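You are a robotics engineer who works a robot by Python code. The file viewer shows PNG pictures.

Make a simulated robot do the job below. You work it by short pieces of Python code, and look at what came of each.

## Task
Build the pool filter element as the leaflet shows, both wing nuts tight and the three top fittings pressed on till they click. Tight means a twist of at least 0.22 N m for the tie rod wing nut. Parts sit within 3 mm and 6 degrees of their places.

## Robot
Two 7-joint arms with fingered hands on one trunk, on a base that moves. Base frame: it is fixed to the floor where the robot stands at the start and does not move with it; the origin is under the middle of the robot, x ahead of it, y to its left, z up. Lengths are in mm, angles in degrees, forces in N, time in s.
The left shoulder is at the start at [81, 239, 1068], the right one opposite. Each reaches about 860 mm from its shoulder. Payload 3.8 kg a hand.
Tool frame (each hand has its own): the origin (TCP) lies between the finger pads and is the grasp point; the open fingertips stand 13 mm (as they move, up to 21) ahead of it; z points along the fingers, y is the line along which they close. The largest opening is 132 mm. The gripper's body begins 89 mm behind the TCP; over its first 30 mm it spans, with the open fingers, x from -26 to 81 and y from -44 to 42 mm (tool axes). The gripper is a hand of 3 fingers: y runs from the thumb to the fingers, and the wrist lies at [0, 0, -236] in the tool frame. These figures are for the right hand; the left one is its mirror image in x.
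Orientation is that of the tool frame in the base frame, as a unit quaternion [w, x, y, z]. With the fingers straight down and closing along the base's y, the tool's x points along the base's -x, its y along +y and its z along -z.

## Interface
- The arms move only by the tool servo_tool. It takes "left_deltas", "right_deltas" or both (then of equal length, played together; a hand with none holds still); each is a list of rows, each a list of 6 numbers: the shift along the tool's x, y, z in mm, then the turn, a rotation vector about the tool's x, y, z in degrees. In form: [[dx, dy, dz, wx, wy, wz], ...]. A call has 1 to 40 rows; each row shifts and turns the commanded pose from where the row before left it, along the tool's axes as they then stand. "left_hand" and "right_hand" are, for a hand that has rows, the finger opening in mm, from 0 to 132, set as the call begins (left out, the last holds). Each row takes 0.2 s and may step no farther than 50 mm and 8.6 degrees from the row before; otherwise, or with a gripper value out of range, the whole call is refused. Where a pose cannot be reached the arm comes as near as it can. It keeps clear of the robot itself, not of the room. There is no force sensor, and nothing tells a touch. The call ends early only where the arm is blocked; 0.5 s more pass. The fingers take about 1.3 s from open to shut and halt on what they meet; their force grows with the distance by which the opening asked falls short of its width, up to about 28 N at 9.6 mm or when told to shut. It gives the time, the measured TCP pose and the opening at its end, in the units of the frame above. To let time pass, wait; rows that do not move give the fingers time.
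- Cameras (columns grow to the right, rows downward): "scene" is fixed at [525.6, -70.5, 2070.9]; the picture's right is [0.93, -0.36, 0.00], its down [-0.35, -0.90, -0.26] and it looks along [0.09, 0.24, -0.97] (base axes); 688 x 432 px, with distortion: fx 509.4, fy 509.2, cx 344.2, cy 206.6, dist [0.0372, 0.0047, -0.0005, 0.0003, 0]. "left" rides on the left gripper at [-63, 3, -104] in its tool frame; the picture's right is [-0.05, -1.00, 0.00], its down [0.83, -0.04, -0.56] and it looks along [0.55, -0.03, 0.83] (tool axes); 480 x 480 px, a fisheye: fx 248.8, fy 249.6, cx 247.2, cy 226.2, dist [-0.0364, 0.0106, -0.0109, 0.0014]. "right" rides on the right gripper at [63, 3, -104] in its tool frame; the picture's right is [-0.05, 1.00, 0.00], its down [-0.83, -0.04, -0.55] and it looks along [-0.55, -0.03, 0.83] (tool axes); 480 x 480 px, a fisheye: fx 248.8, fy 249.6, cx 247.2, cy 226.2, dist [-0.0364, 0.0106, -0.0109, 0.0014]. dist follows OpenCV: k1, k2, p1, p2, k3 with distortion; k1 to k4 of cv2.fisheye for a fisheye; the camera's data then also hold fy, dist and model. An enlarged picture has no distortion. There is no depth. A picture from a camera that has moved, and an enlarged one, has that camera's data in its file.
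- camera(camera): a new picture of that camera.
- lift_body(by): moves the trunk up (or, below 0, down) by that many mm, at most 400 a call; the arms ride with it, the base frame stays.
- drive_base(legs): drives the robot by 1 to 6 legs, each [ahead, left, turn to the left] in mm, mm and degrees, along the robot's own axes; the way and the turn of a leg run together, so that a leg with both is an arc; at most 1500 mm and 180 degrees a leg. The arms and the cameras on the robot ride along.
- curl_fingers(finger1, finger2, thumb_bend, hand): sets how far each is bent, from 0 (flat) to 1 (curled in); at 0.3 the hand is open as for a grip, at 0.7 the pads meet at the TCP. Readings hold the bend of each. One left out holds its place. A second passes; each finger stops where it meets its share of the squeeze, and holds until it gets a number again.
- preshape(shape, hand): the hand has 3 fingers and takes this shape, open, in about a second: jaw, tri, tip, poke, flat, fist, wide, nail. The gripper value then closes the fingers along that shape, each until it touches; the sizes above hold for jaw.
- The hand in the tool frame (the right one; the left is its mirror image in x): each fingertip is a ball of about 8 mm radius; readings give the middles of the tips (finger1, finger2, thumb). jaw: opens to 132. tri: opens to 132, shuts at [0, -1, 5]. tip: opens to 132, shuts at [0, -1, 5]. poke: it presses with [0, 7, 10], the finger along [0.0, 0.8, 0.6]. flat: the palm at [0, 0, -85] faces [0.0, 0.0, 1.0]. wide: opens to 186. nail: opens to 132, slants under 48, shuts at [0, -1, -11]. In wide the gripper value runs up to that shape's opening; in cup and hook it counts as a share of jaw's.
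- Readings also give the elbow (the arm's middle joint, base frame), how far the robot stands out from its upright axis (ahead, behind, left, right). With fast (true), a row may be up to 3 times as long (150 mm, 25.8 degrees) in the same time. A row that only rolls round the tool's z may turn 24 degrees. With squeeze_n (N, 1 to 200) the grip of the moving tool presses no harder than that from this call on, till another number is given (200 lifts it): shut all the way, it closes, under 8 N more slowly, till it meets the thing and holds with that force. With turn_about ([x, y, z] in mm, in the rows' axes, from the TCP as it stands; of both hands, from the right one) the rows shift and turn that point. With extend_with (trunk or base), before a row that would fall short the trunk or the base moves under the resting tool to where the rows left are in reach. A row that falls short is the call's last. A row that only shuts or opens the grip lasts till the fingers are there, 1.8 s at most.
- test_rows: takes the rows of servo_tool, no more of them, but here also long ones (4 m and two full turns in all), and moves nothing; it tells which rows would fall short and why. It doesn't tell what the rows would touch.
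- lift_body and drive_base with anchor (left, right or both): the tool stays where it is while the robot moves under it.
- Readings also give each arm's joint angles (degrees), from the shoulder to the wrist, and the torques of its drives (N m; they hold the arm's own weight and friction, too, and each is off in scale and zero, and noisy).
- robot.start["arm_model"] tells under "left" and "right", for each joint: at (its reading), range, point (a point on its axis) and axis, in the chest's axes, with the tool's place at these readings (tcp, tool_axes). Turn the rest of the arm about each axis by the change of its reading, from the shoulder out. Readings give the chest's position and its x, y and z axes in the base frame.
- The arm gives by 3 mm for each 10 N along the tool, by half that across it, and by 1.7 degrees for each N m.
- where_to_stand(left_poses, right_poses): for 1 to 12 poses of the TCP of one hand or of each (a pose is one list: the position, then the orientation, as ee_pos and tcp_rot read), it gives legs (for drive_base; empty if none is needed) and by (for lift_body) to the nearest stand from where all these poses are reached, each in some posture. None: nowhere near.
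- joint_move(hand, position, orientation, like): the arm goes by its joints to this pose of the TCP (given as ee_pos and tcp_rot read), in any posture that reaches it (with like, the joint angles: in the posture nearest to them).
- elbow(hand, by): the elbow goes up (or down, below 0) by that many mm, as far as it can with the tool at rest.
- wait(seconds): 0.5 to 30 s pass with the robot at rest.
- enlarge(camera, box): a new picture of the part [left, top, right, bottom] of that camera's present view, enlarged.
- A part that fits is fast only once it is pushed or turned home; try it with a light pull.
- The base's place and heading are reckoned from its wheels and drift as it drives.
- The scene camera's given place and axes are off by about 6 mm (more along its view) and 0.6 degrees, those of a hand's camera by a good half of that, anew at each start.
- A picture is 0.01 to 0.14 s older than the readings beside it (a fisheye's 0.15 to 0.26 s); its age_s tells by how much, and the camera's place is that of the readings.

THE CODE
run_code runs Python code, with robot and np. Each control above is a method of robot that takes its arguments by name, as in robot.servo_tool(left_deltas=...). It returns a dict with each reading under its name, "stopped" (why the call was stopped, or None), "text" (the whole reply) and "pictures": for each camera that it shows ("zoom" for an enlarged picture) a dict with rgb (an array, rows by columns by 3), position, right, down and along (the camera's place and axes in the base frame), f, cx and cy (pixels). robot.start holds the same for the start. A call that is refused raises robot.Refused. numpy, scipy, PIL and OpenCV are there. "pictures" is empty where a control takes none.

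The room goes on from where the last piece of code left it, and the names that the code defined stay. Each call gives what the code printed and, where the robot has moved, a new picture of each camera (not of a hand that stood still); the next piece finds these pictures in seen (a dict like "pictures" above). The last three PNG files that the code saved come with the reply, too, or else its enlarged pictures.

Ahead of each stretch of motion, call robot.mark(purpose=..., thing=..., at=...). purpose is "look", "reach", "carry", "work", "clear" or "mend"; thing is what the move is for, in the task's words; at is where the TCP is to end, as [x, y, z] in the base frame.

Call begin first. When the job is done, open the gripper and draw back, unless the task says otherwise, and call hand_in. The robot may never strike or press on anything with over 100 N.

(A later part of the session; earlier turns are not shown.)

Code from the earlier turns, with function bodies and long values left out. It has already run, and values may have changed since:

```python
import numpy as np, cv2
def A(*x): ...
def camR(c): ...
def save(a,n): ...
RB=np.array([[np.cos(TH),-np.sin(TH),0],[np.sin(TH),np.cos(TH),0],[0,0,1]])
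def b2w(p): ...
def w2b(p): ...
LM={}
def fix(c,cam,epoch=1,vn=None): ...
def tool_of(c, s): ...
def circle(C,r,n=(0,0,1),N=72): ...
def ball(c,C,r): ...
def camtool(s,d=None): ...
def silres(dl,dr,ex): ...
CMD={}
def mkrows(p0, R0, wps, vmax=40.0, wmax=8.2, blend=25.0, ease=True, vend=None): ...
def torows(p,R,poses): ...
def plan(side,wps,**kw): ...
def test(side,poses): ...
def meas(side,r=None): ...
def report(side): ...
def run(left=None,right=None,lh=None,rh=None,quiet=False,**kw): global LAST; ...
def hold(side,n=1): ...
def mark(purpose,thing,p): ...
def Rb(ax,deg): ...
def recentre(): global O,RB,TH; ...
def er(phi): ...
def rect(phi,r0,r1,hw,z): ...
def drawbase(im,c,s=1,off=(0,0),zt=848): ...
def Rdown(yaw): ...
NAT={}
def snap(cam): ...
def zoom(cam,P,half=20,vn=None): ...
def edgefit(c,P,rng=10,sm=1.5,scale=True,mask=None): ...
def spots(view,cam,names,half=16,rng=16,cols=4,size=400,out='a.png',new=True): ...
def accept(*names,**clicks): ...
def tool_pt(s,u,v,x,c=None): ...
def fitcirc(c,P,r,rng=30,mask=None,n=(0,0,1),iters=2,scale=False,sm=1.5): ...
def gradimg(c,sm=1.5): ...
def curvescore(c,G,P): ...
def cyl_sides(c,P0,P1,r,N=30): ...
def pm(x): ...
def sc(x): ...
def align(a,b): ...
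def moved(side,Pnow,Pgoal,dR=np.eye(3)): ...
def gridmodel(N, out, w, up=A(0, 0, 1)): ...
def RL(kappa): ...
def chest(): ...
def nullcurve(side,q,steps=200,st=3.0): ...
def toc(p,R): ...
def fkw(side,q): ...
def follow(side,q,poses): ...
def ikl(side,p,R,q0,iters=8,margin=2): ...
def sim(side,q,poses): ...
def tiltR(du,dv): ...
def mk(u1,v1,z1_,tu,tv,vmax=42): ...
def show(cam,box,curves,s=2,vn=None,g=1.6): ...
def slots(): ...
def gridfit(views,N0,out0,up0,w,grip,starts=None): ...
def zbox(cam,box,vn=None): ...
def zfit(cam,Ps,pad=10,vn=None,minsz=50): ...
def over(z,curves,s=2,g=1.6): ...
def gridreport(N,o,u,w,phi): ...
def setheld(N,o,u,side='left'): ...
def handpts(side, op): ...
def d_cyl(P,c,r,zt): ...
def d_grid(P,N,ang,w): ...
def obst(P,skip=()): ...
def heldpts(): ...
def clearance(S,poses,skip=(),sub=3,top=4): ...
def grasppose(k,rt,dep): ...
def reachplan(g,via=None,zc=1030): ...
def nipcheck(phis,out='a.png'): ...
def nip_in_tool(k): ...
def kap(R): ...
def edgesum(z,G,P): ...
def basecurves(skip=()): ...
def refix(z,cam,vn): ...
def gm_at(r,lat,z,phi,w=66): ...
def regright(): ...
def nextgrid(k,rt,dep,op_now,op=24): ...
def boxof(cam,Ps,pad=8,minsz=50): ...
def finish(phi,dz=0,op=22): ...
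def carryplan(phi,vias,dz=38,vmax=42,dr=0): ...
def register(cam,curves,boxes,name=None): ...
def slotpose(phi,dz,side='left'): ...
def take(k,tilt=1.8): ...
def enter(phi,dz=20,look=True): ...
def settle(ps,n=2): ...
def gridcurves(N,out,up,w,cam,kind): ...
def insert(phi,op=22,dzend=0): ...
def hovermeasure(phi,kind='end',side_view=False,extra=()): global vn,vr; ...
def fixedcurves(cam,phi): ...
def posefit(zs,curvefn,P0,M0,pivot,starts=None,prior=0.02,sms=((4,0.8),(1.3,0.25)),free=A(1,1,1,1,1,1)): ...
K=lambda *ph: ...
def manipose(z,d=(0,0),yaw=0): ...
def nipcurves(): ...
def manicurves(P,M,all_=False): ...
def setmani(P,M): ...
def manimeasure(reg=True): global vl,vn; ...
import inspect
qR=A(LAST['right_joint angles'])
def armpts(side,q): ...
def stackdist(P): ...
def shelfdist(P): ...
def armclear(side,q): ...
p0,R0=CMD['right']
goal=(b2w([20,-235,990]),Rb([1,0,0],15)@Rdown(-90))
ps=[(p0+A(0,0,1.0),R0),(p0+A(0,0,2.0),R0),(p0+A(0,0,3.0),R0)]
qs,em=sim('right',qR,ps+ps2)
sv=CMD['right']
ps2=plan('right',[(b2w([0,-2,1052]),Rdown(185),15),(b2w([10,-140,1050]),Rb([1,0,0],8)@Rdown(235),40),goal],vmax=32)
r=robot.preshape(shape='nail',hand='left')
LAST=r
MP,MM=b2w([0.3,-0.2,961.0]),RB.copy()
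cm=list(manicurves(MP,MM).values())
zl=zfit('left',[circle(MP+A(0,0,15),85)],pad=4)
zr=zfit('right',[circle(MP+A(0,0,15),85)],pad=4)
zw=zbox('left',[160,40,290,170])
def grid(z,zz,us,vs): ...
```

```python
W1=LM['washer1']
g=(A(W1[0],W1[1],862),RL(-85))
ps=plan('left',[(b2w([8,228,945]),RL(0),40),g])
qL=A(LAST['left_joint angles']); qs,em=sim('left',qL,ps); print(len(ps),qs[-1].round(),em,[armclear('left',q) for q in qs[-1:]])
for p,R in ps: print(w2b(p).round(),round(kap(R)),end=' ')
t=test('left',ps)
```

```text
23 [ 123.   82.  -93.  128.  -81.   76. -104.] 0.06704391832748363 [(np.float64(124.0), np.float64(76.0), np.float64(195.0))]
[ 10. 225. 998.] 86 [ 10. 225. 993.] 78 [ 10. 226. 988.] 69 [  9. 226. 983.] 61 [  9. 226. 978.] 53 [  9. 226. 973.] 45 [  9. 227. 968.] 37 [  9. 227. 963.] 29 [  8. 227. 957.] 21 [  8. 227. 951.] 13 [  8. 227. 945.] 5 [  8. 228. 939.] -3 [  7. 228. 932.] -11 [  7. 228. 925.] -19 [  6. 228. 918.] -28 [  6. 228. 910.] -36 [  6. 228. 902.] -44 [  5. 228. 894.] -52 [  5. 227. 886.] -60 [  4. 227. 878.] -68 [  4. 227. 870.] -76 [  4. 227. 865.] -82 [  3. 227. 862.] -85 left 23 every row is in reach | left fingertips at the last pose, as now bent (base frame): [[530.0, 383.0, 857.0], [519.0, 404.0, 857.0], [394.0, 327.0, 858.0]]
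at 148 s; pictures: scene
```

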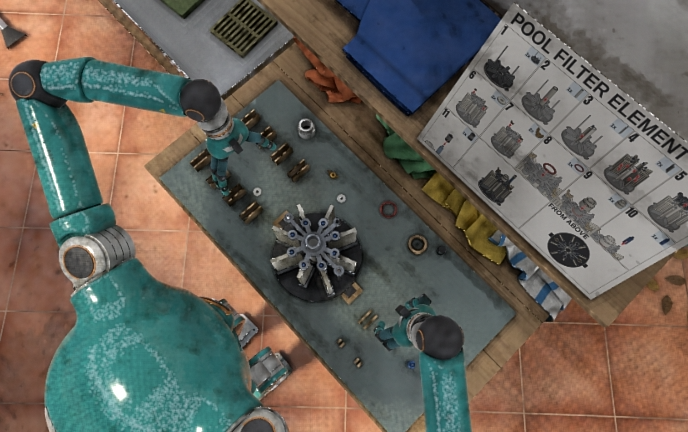

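```python
mark('reach','washer',A(W1[0],W1[1],815))
r=run(left=settle(ps,2),lh=32)
snap('left')
z=zfit('left',[circle(W1,16)],pad=10)
Pw,rw=fitcirc(z,W1,10.9,rng=40,scale=True); print(w2b(Pw),rw)
z2=zbox('left',[110,100,390,380])
save(np.hstack([over(z,[circle(W1,10.9),(circle(Pw,rw),(255,0,255))],2,1.3),over(z2,[],2,1.6)]),'a.png')
```

```text
t 152.8 rows 25
left at [  2.81 227.87 862.9 ] err [-0.57  0.63  0.9 ] rot [ 0.16 -0.02 -0.36] grip 33.0
   q [122.5, 81.7, -93.0, 128.2, -81.0, 76.2, -104.6] tq [10.63, 2.47, 5.45, -1.46, -0.08, -0.06, -0.06] tips [[-11.5, 24.2, -10.9], [12.4, 24.3, -11.0], [-0.1, -25.2, -11.9]]
[  0.25 228.11 813.31] 10.97802120518631
at 153 s; pictures: scene, left, a.png
```

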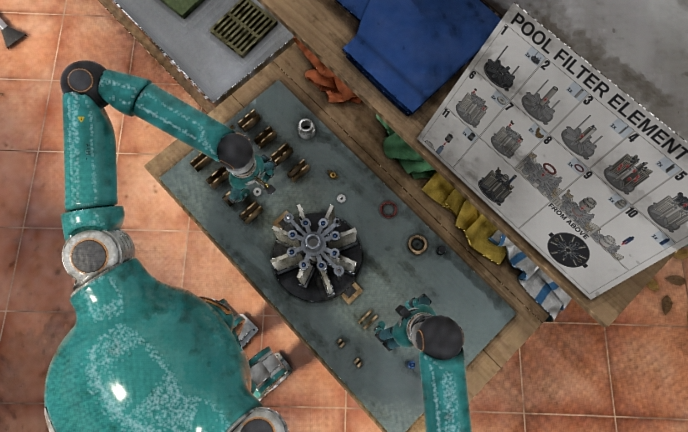

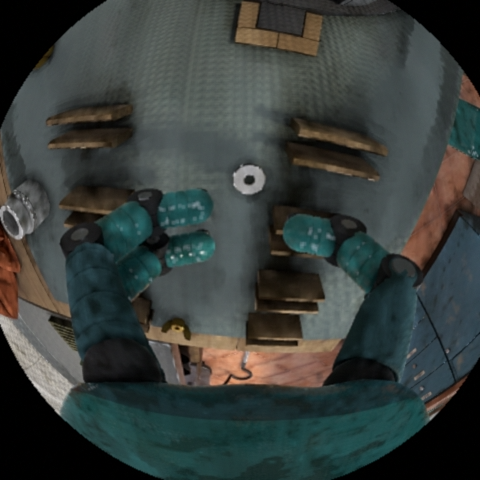

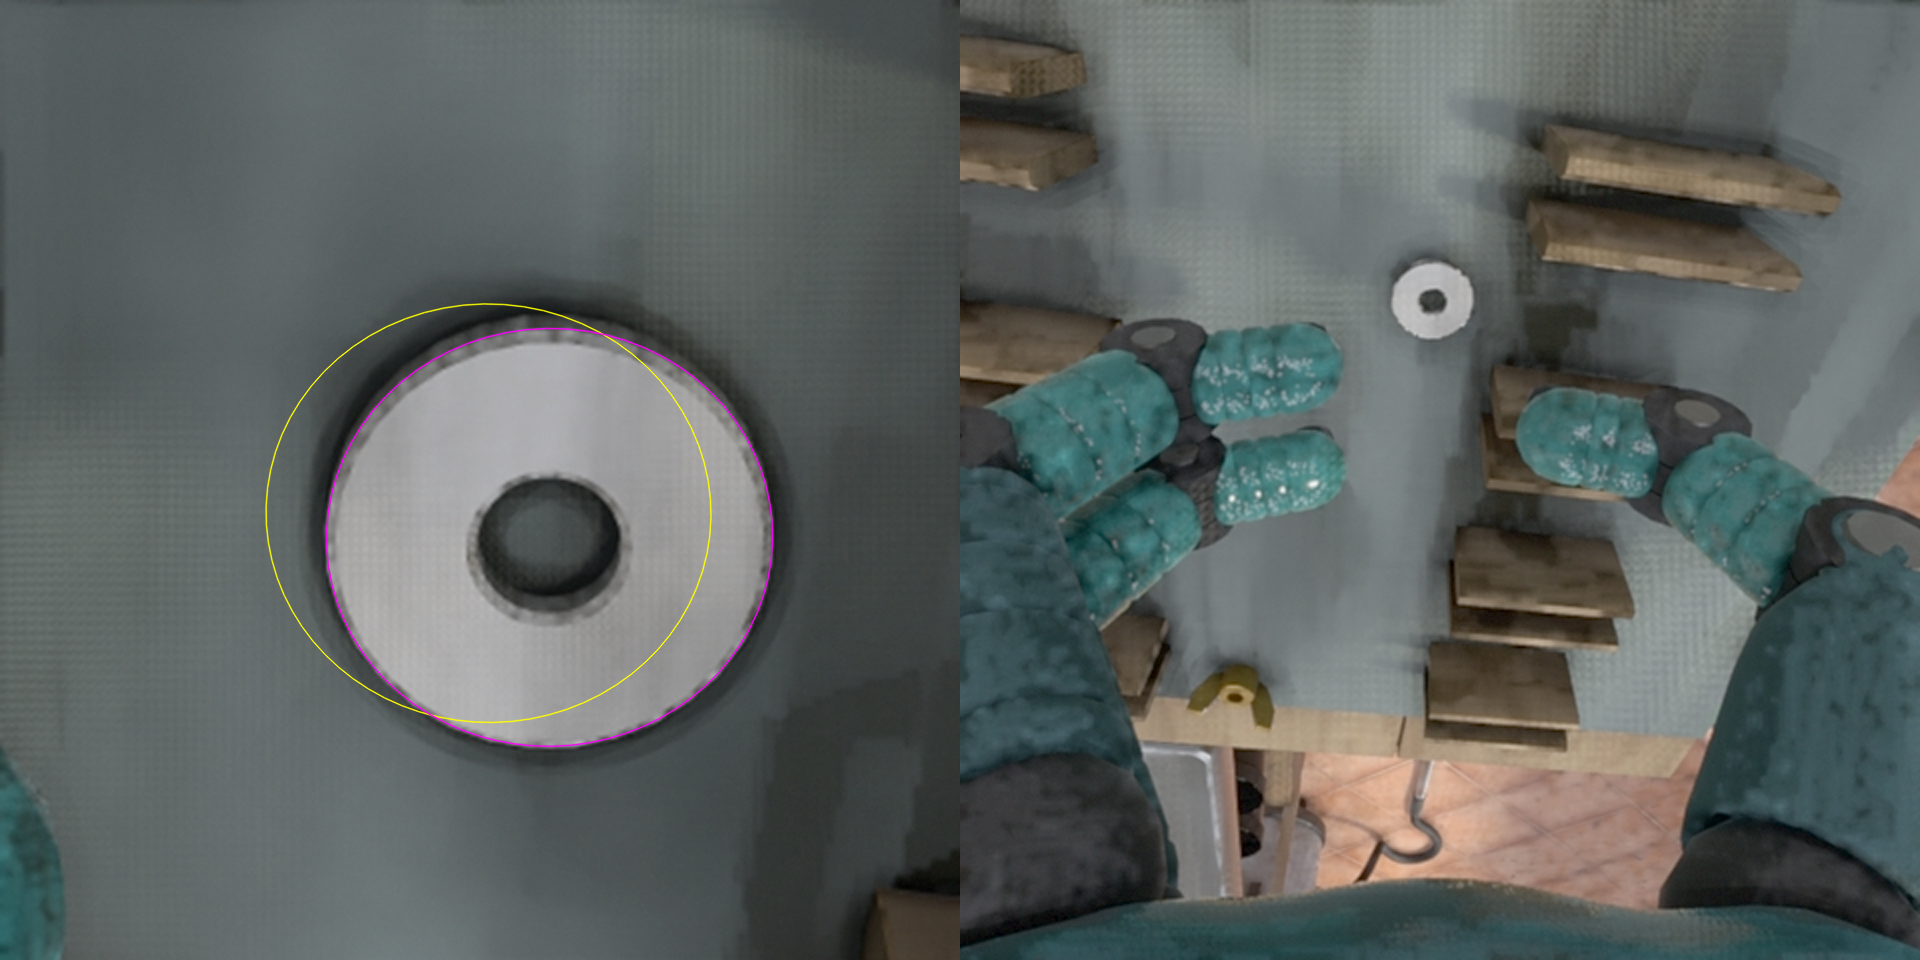

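```python
def tipsw(side,c=None):
    p,R=tool_of(NAT[side],side); return [p+R@A(t) for t in LAST[side+'_fingertips']]
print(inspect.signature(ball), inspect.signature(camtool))
pt,Rt=tool_of(NAT['left'],'left'); print(w2b(pt), w2b(CMD['left'][0]))
cf=fix(NAT['left'],'left'); pc,Rc=camtool('left')
print('cam in tool',pc, Rt.T@(cf['position']-pt))
def intool(side,c,P):
    # point P (seen in fixed camera c) in the tool frame, through the mount calibration
    pc,Rc=camtool(side); return pc+Rc@(camR(c).T@(P-c['position']))
def fromtool(side,c,Pt):
    pc,Rc=camtool(side); return c['position']+camR(c)@(Rc.T@(A(Pt)-pc))
print('washer in tool',intool('left',z,Pw), CMD['left'][1].T@(Pw-CMD['left'][0]))
z3=zbox('left',[150,150,350,350])
cs=[]
for t in LAST['left_fingertips']:
    P=fromtool('left',z3,t); cs.append(circle(P,8,P-z3['position']))
save(over(z3,cs,2,1.6),'a.png')
```

```text
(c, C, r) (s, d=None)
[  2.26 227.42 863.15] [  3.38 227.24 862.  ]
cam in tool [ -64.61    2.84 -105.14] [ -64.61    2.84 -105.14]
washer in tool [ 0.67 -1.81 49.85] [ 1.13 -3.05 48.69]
at 153 s; pictures: a.png
```

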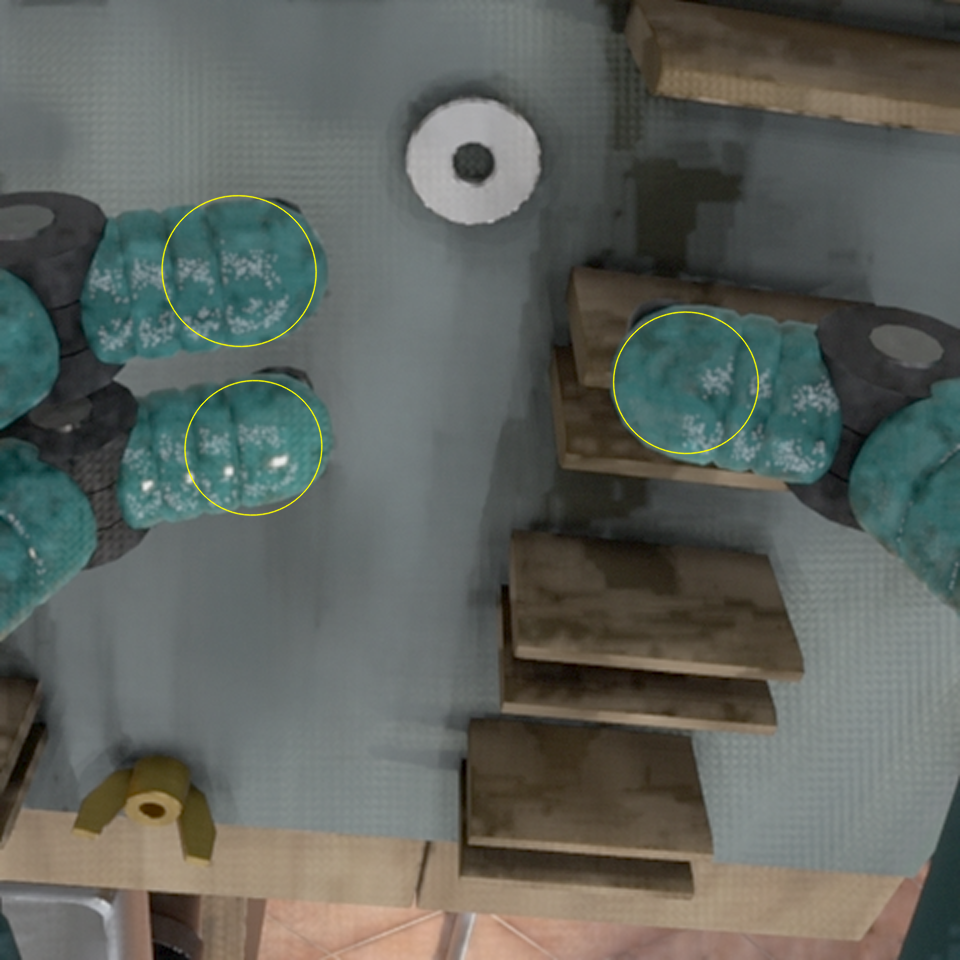

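```python
p,R=CMD['left']
g=(p+R@A(0.7,-2.6,0)+A(0,0,815-p[2]),R)
ps=plan('left',[g],vmax=16)
r=run(left=settle(ps,2))
def discmeasure(side,P0,r0,rng=40,name='a.png',mask=None):
    snap(side); z=zfit(side,[circle(P0,r0+8)],pad=6)
    P,rr=fitcirc(z,P0,r0,rng=rng,scale=True,mask=mask)
    z3=zbox(side,[140,130,360,350])
    save(np.hstack([over(z,[circle(P0,r0),(circle(P,rr),(255,0,255))],2,1.3),over(z3,[],2,1.6)]),name)
    print('bench',w2b(P),'r',round(rr,2),'in tool',intool(side,z,P))
    return P,rr,z
Pw,rw,z=discmeasure('left',Pw,10.9)
```

```text
t 154.3 rows 7
left at [ -0.1  228.41 815.4 ] err [-0.83  0.7   0.4 ] rot [ 0.18  0.14 -0.1 ] grip 33.0
   q [116.5, 79.6, -95.1, 128.6, -88.1, 71.7, -102.1] tq [11.55, 3.5, 5.59, -0.21, -0.05, -0.02, -0.05] tips [[-11.5, 24.2, -10.9], [12.4, 24.3, -11.0], [-0.1, -25.2, -11.9]]
bench [  1.64 228.28 813.31] r 10.91 in tool [0.39 0.59 1.99]
at 154 s; pictures: scene, left, a.png
```

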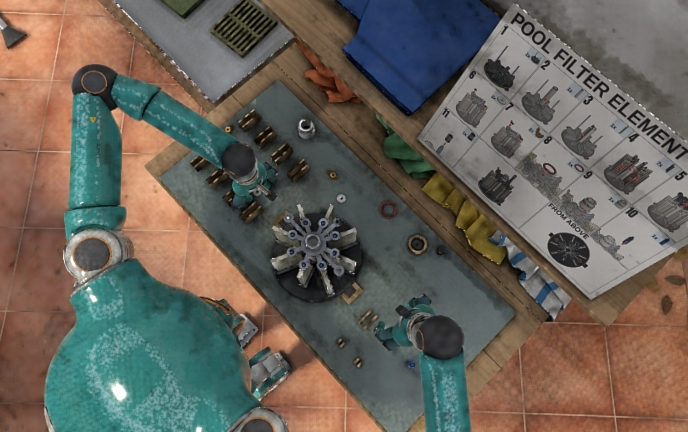

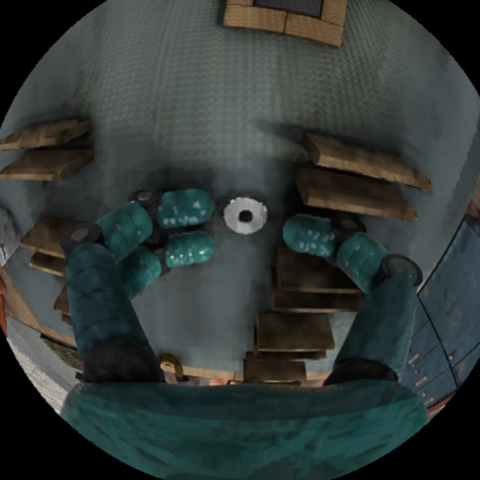

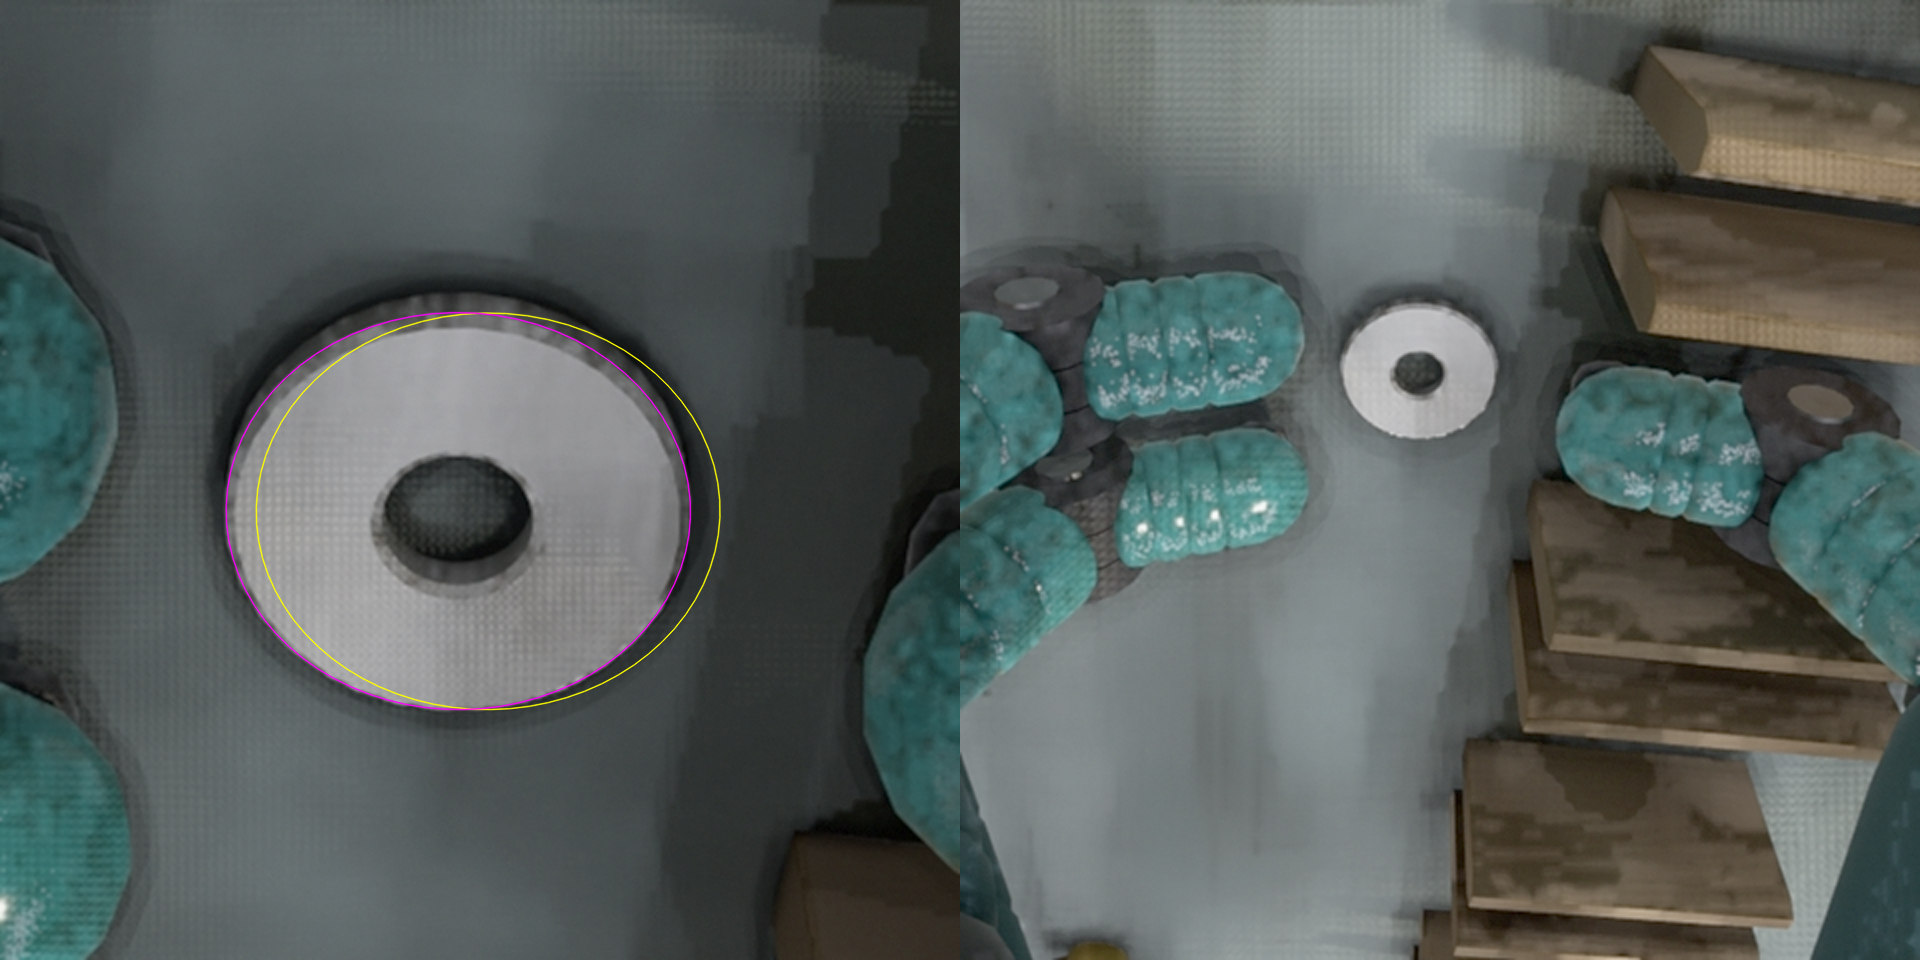

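```python
p,R=CMD['left']
g=(p+A(0,0,807.3-p[2]),R)
ps=plan('left',[g],vmax=4)
r=run(left=settle(ps,1))
```

```text
t 155.1 rows 3
left at [ -0.18 227.69 808.7 ] err [-0.91 -0.03  1.4 ] rot [ 0.16 -0.02 -0.1 ] grip 33.1
   q [115.7, 79.2, -95.3, 128.5, -89.2, 71.1, -101.8] tq [10.01, 2.36, 4.96, -0.72, -0.11, -0.15, -0.06] tips [[-11.5, 24.2, -10.9], [12.4, 24.3, -11.0], [-0.1, -25.2, -11.9]]
at 155 s; pictures: scene, left
```

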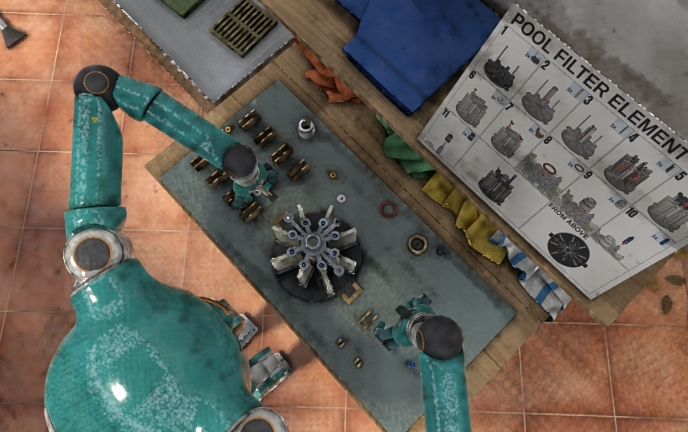

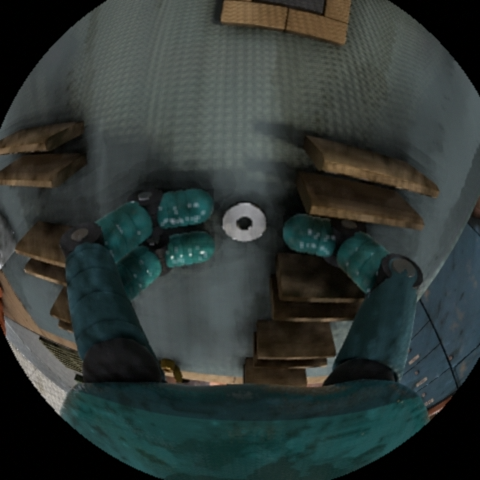

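```python
Pw,rw,z=discmeasure('left',Pw,10.9)
for i in range(3):
    rr=robot.camera(camera='left'); print(rr.get('left_joint torques'), rr.get('left_ee_pos'))
```

```text
bench [  0.7  227.6  813.31] r 10.95 in tool [ 0.61  0.96 -4.14]
None None
None None
None None
at 155 s; pictures: a.png
```

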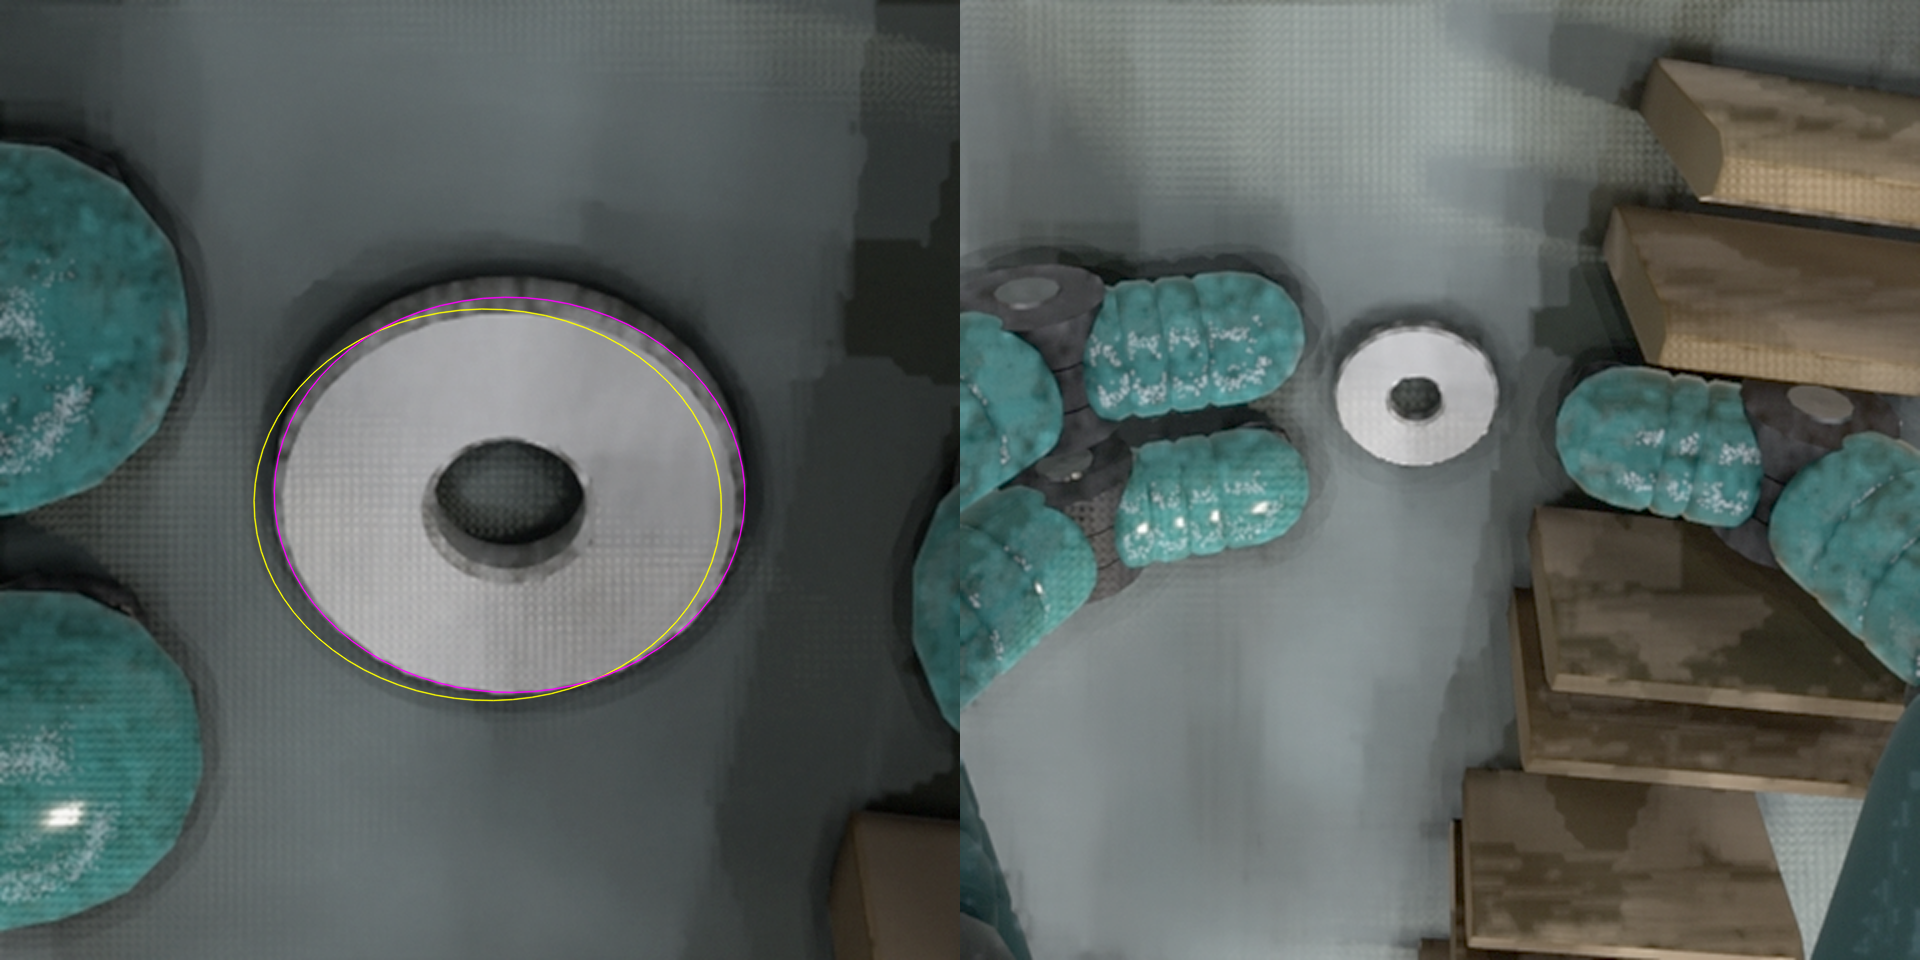

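```python
r=run(left=hold('left',2),lh=0,squeeze_n=5)
Pw,rw,z=discmeasure('left',Pw,10.9)
```

```text
t 156.0 rows 2
left at [ -0.44 227.58 808.5 ] err [-1.17 -0.14  1.2 ] rot [ 0.18  0.14 -0.1 ] grip 19.4
   q [115.6, 79.2, -95.3, 128.5, -89.1, 71.1, -101.9] tq [10.86, 2.68, 5.07, -0.8, -0.24, -0.08, -0.02] tips [[-12.3, 16.0, -11.9], [11.7, 14.6, -10.6], [-0.3, -18.9, -12.5]]
bench [  0.89 227.73 813.31] r 10.95 in tool [ 0.79  1.47 -4.34]
at 156 s; pictures: scene, left, a.png
```

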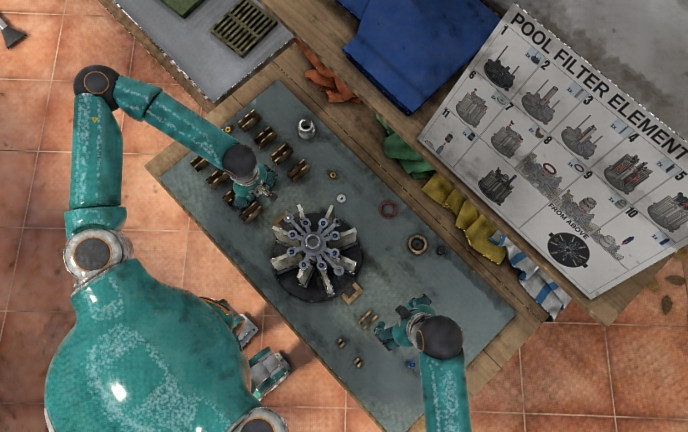

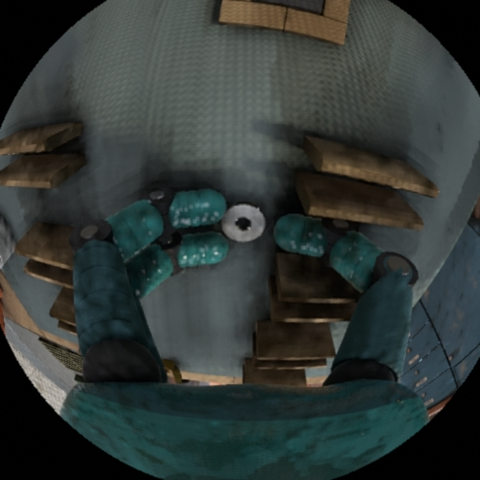

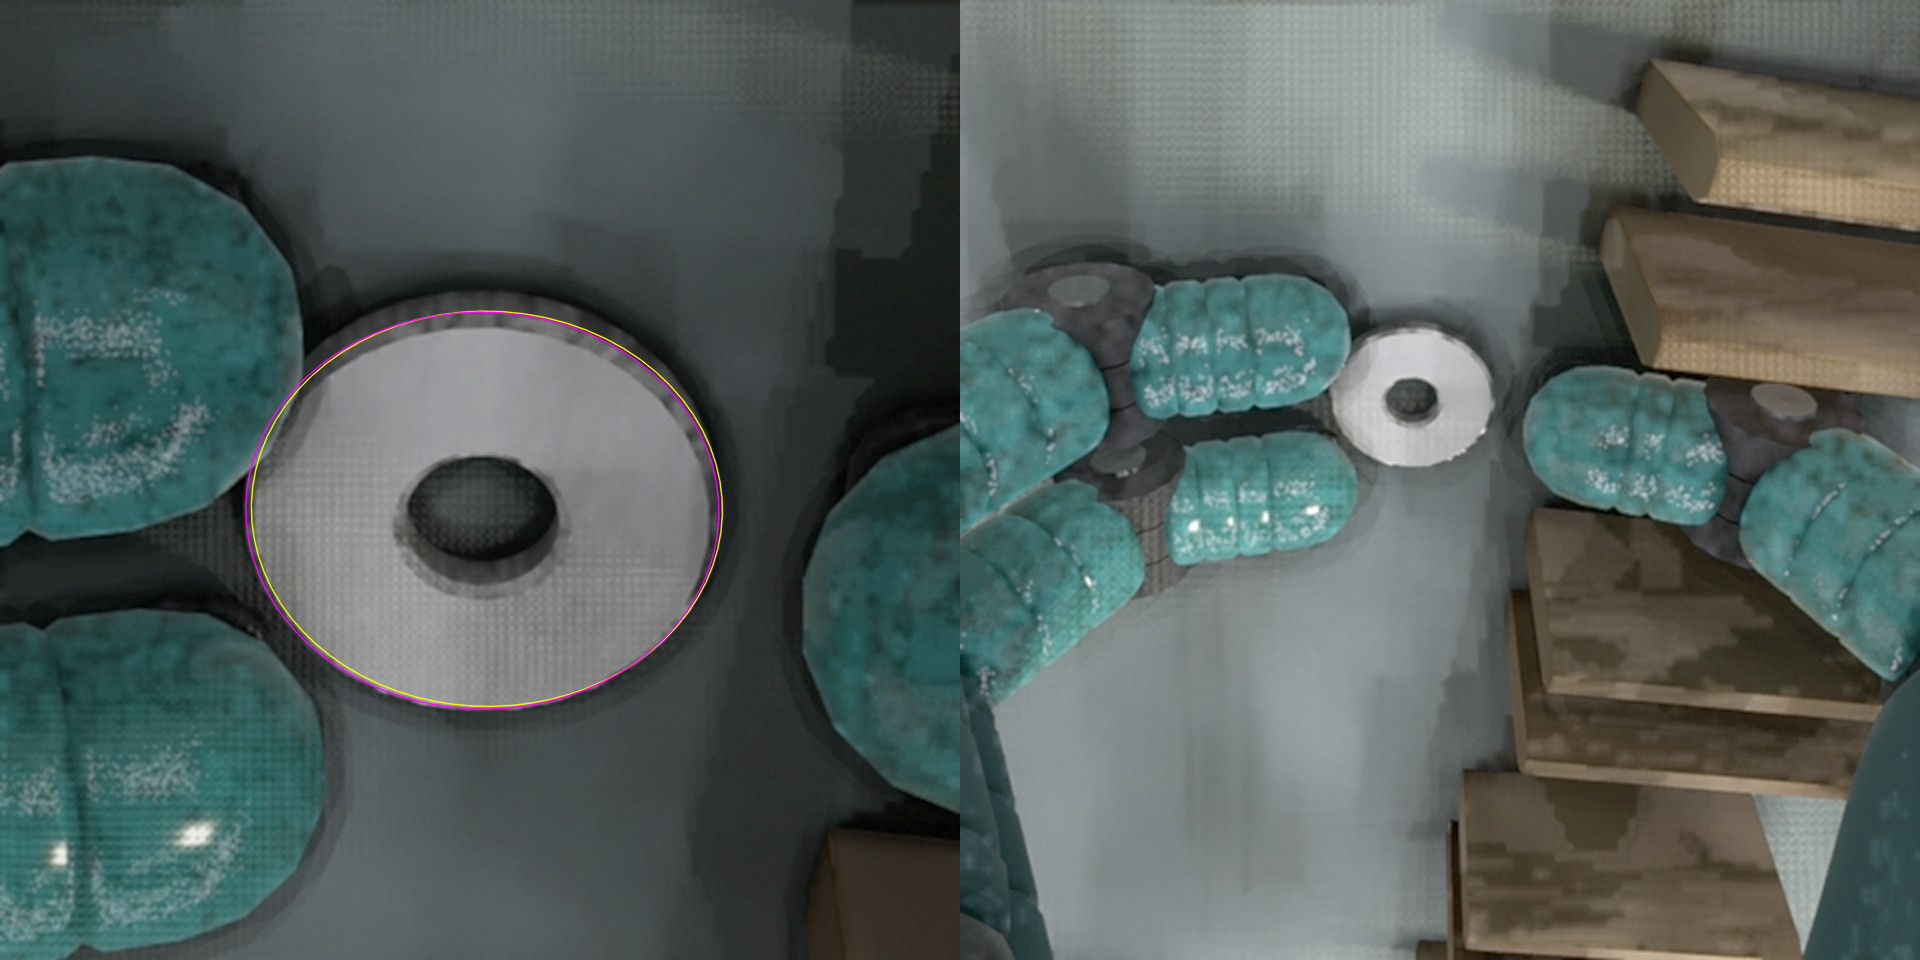

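```python
r=run(left=hold('left',3))
Pw,rw,z=discmeasure('left',Pw,10.9)
```

```text
t 156.8 rows 3
left at [  0.1  227.58 808.4 ] err [-0.63 -0.14  1.1 ] rot [ 0.16 -0.02 -0.1 ] grip 12.7
   q [115.6, 79.2, -95.3, 128.5, -89.2, 71.1, -101.8] tq [10.44, 2.59, 4.85, -0.24, 0.03, 0.0, -0.02] tips [[-12.0, 13.1, -10.9], [12.4, 12.2, -10.5], [-0.7, -16.6, -11.4]]
bench [ -1.39 226.28 813.31] r 10.88 in tool [-0.51 -1.41 -4.44]
at 157 s; pictures: scene, left, a.png
```

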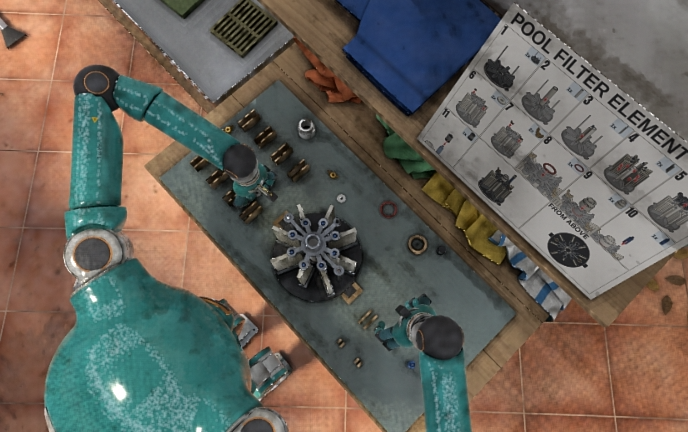

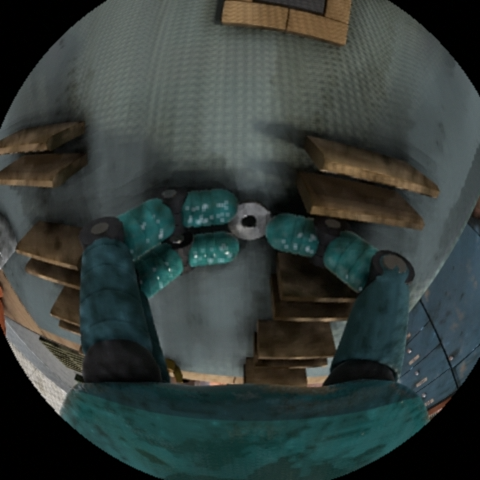

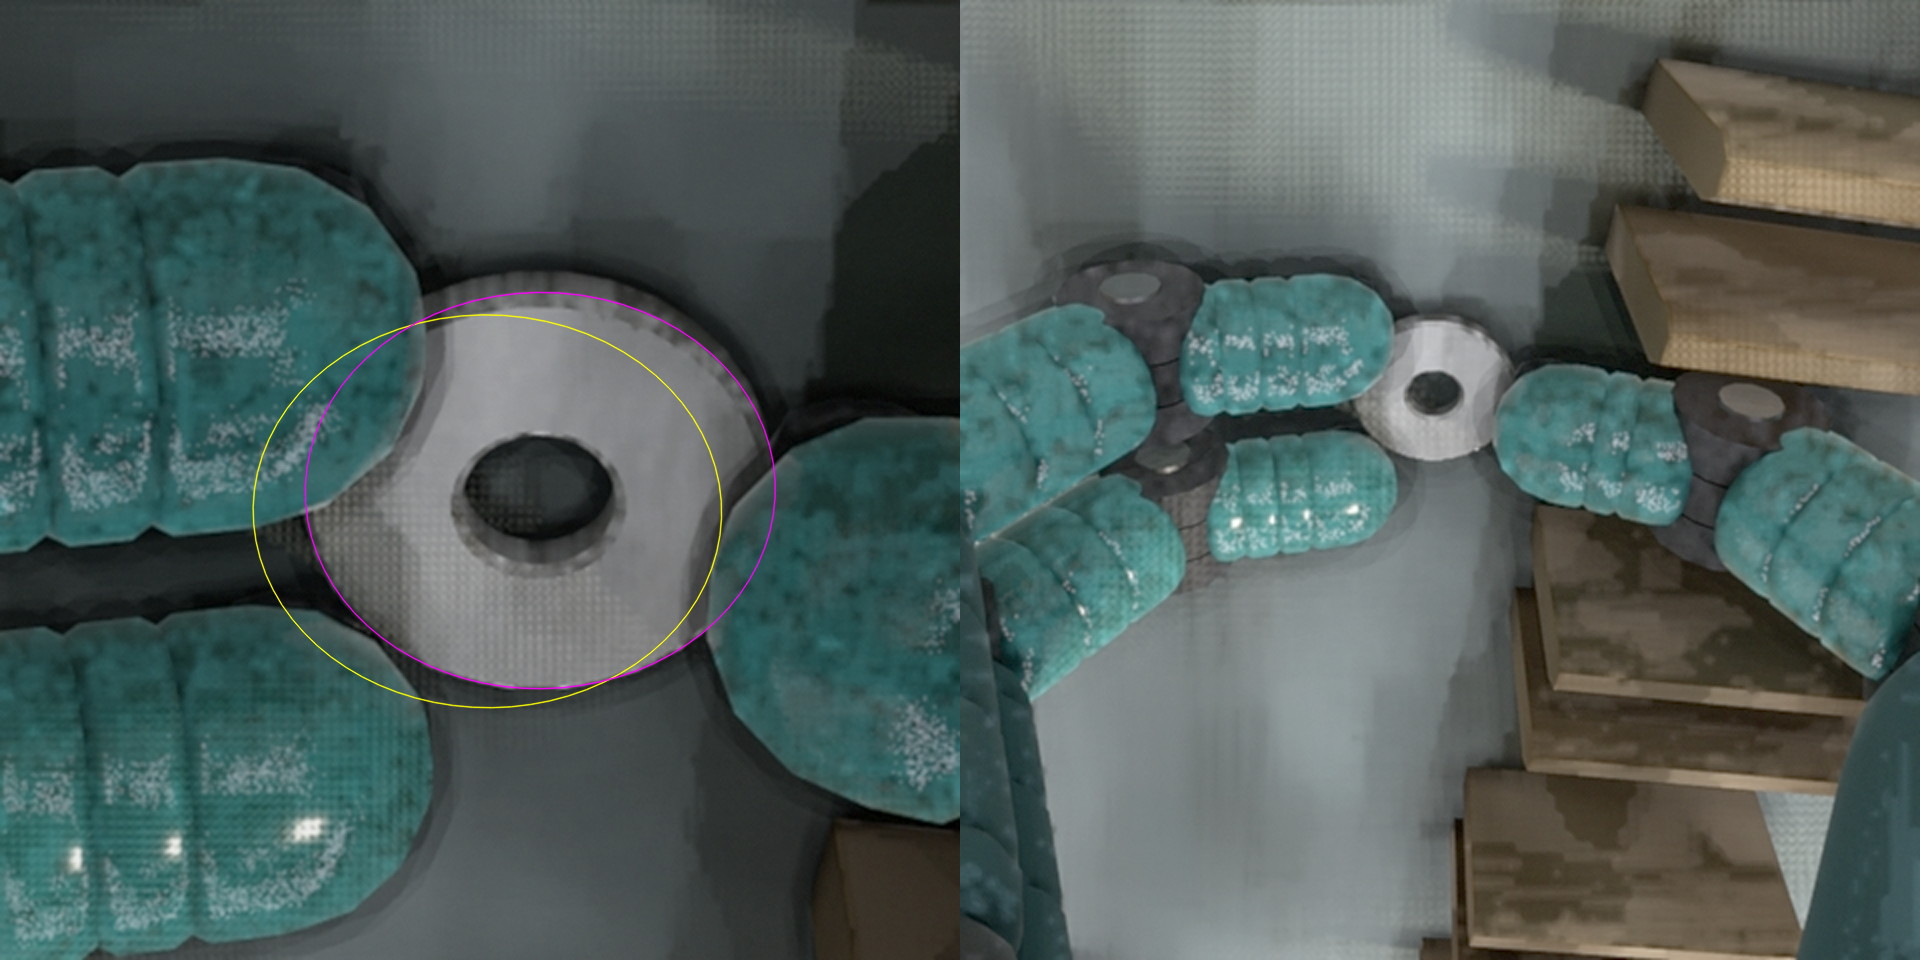

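```python
HW=dict(P=intool('left',z,Pw))
p,R=CMD['left']
mark('carry','washer',LM['rodL']+A(0,0,-16))
ps=[(p+A(0,0,d),R) for d in (4,12,20,28,36,44)]
r=run(left=ps)
z3=zbox('left',[190,165,310,285]); save(over(z3,[circle(fromtool('left',z3,HW['P']),10.9)],2,1.6),'a.png')
```

```text
t 158.5 rows 6
left at [  0.57 228.46 851.  ] err [-0.16  0.75 -0.3 ] rot [ 0.16 -0.02 -0.1 ] grip 10.4
   q [119.8, 81.3, -92.7, 128.8, -83.2, 75.1, -103.6] tq [11.07, 2.18, 5.71, -0.95, 0.03, 0.07, -0.05] tips [[-12.0, 13.1, -10.9], [12.4, 12.2, -10.5], [-0.7, -16.6, -11.4]]
at 158 s; pictures: scene, left, a.png
```

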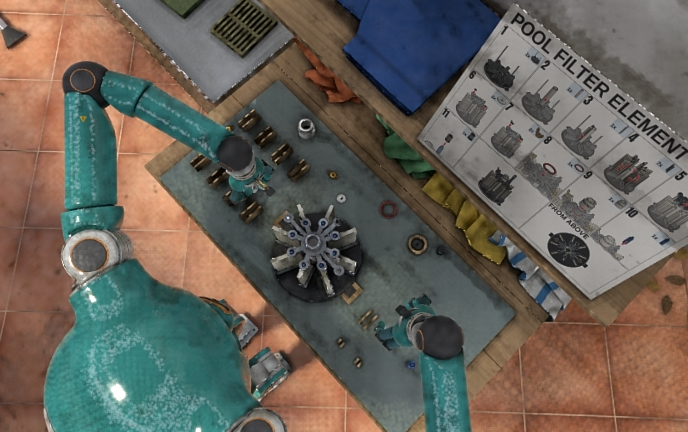

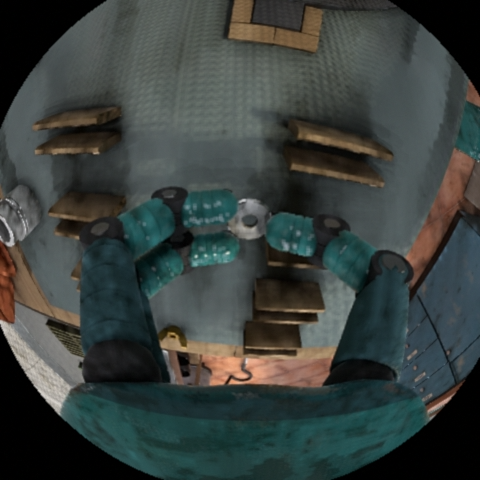

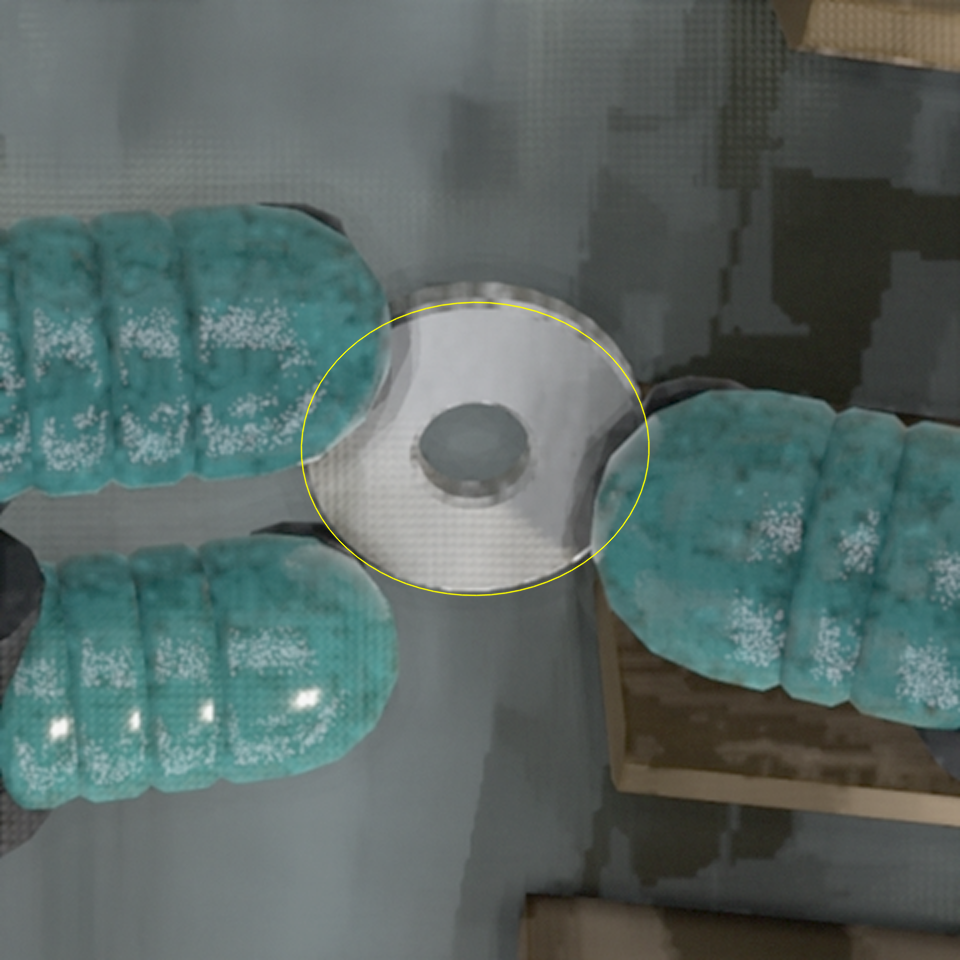

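```python
HW['P']=A(-0.6,-1.4,-4.3)
def partpose(Pgoal,R,Pt): return (A(Pgoal)-R@Pt,R)
RODL=LM['rodL'].copy(); RODR=LM['rodR'].copy()
R1=RL(-10)
g=partpose(RODL+A(0,0,28),R1,HW['P'])
ps=plan('left',[(b2w([1,222,960]),RL(-60),40),(b2w([0,175,1028]),RL(-35),40),g],vmax=26)
qL=A(LAST['left_joint angles']); qs,em=sim('left',qL,ps); print(len(ps),qs[-1].round(),em)
for p,R in ps: print(w2b(p).round(),round(kap(R)),end=' ')
r=run(left=settle(ps,2))
snap('left')
z=zbox('left',[130,90,370,330])
save(over(z,list(manicurves(MP,MM).values())+[circle(RODL,2),(circle(fromtool('left',z,HW['P']),10.9),(255,0,255))],2,1.6),'a.png')
```

```text
13 [146.  59. -89. 112. -59.  86. -20.] 0.0924654885562596
[  1. 227. 863.] -82 [  1. 226. 887.] -77 [  1. 225. 911.] -71 [  1. 223. 935.] -66 [  1. 217. 959.] -59 [  1. 207. 981.] -52 [   0.  194. 1001.] -45 [   0.  176. 1016.] -37 [  -0.  154. 1023.] -30 [  -0.  130. 1023.] -23 [  -0.  106. 1020.] -17 [  -0.   90. 1018.] -12 [  -0.   81. 1017.] -10 t 161.7 rows 15
left at [   0.08   82.34 1018.1 ] err [0.36 0.94 1.03] rot [ 0.    0.   -0.11] grip 10.4
   q [146.6, 59.2, -89.9, 111.6, -58.1, 85.3, -20.0] tq [12.46, 2.43, 5.5, -2.86, -0.11, -0.1, -0.08] tips [[-12.0, 13.1, -10.9], [12.4, 12.2, -10.5], [-0.7, -16.6, -11.4]]
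at 162 s; pictures: scene, left, a.png
```

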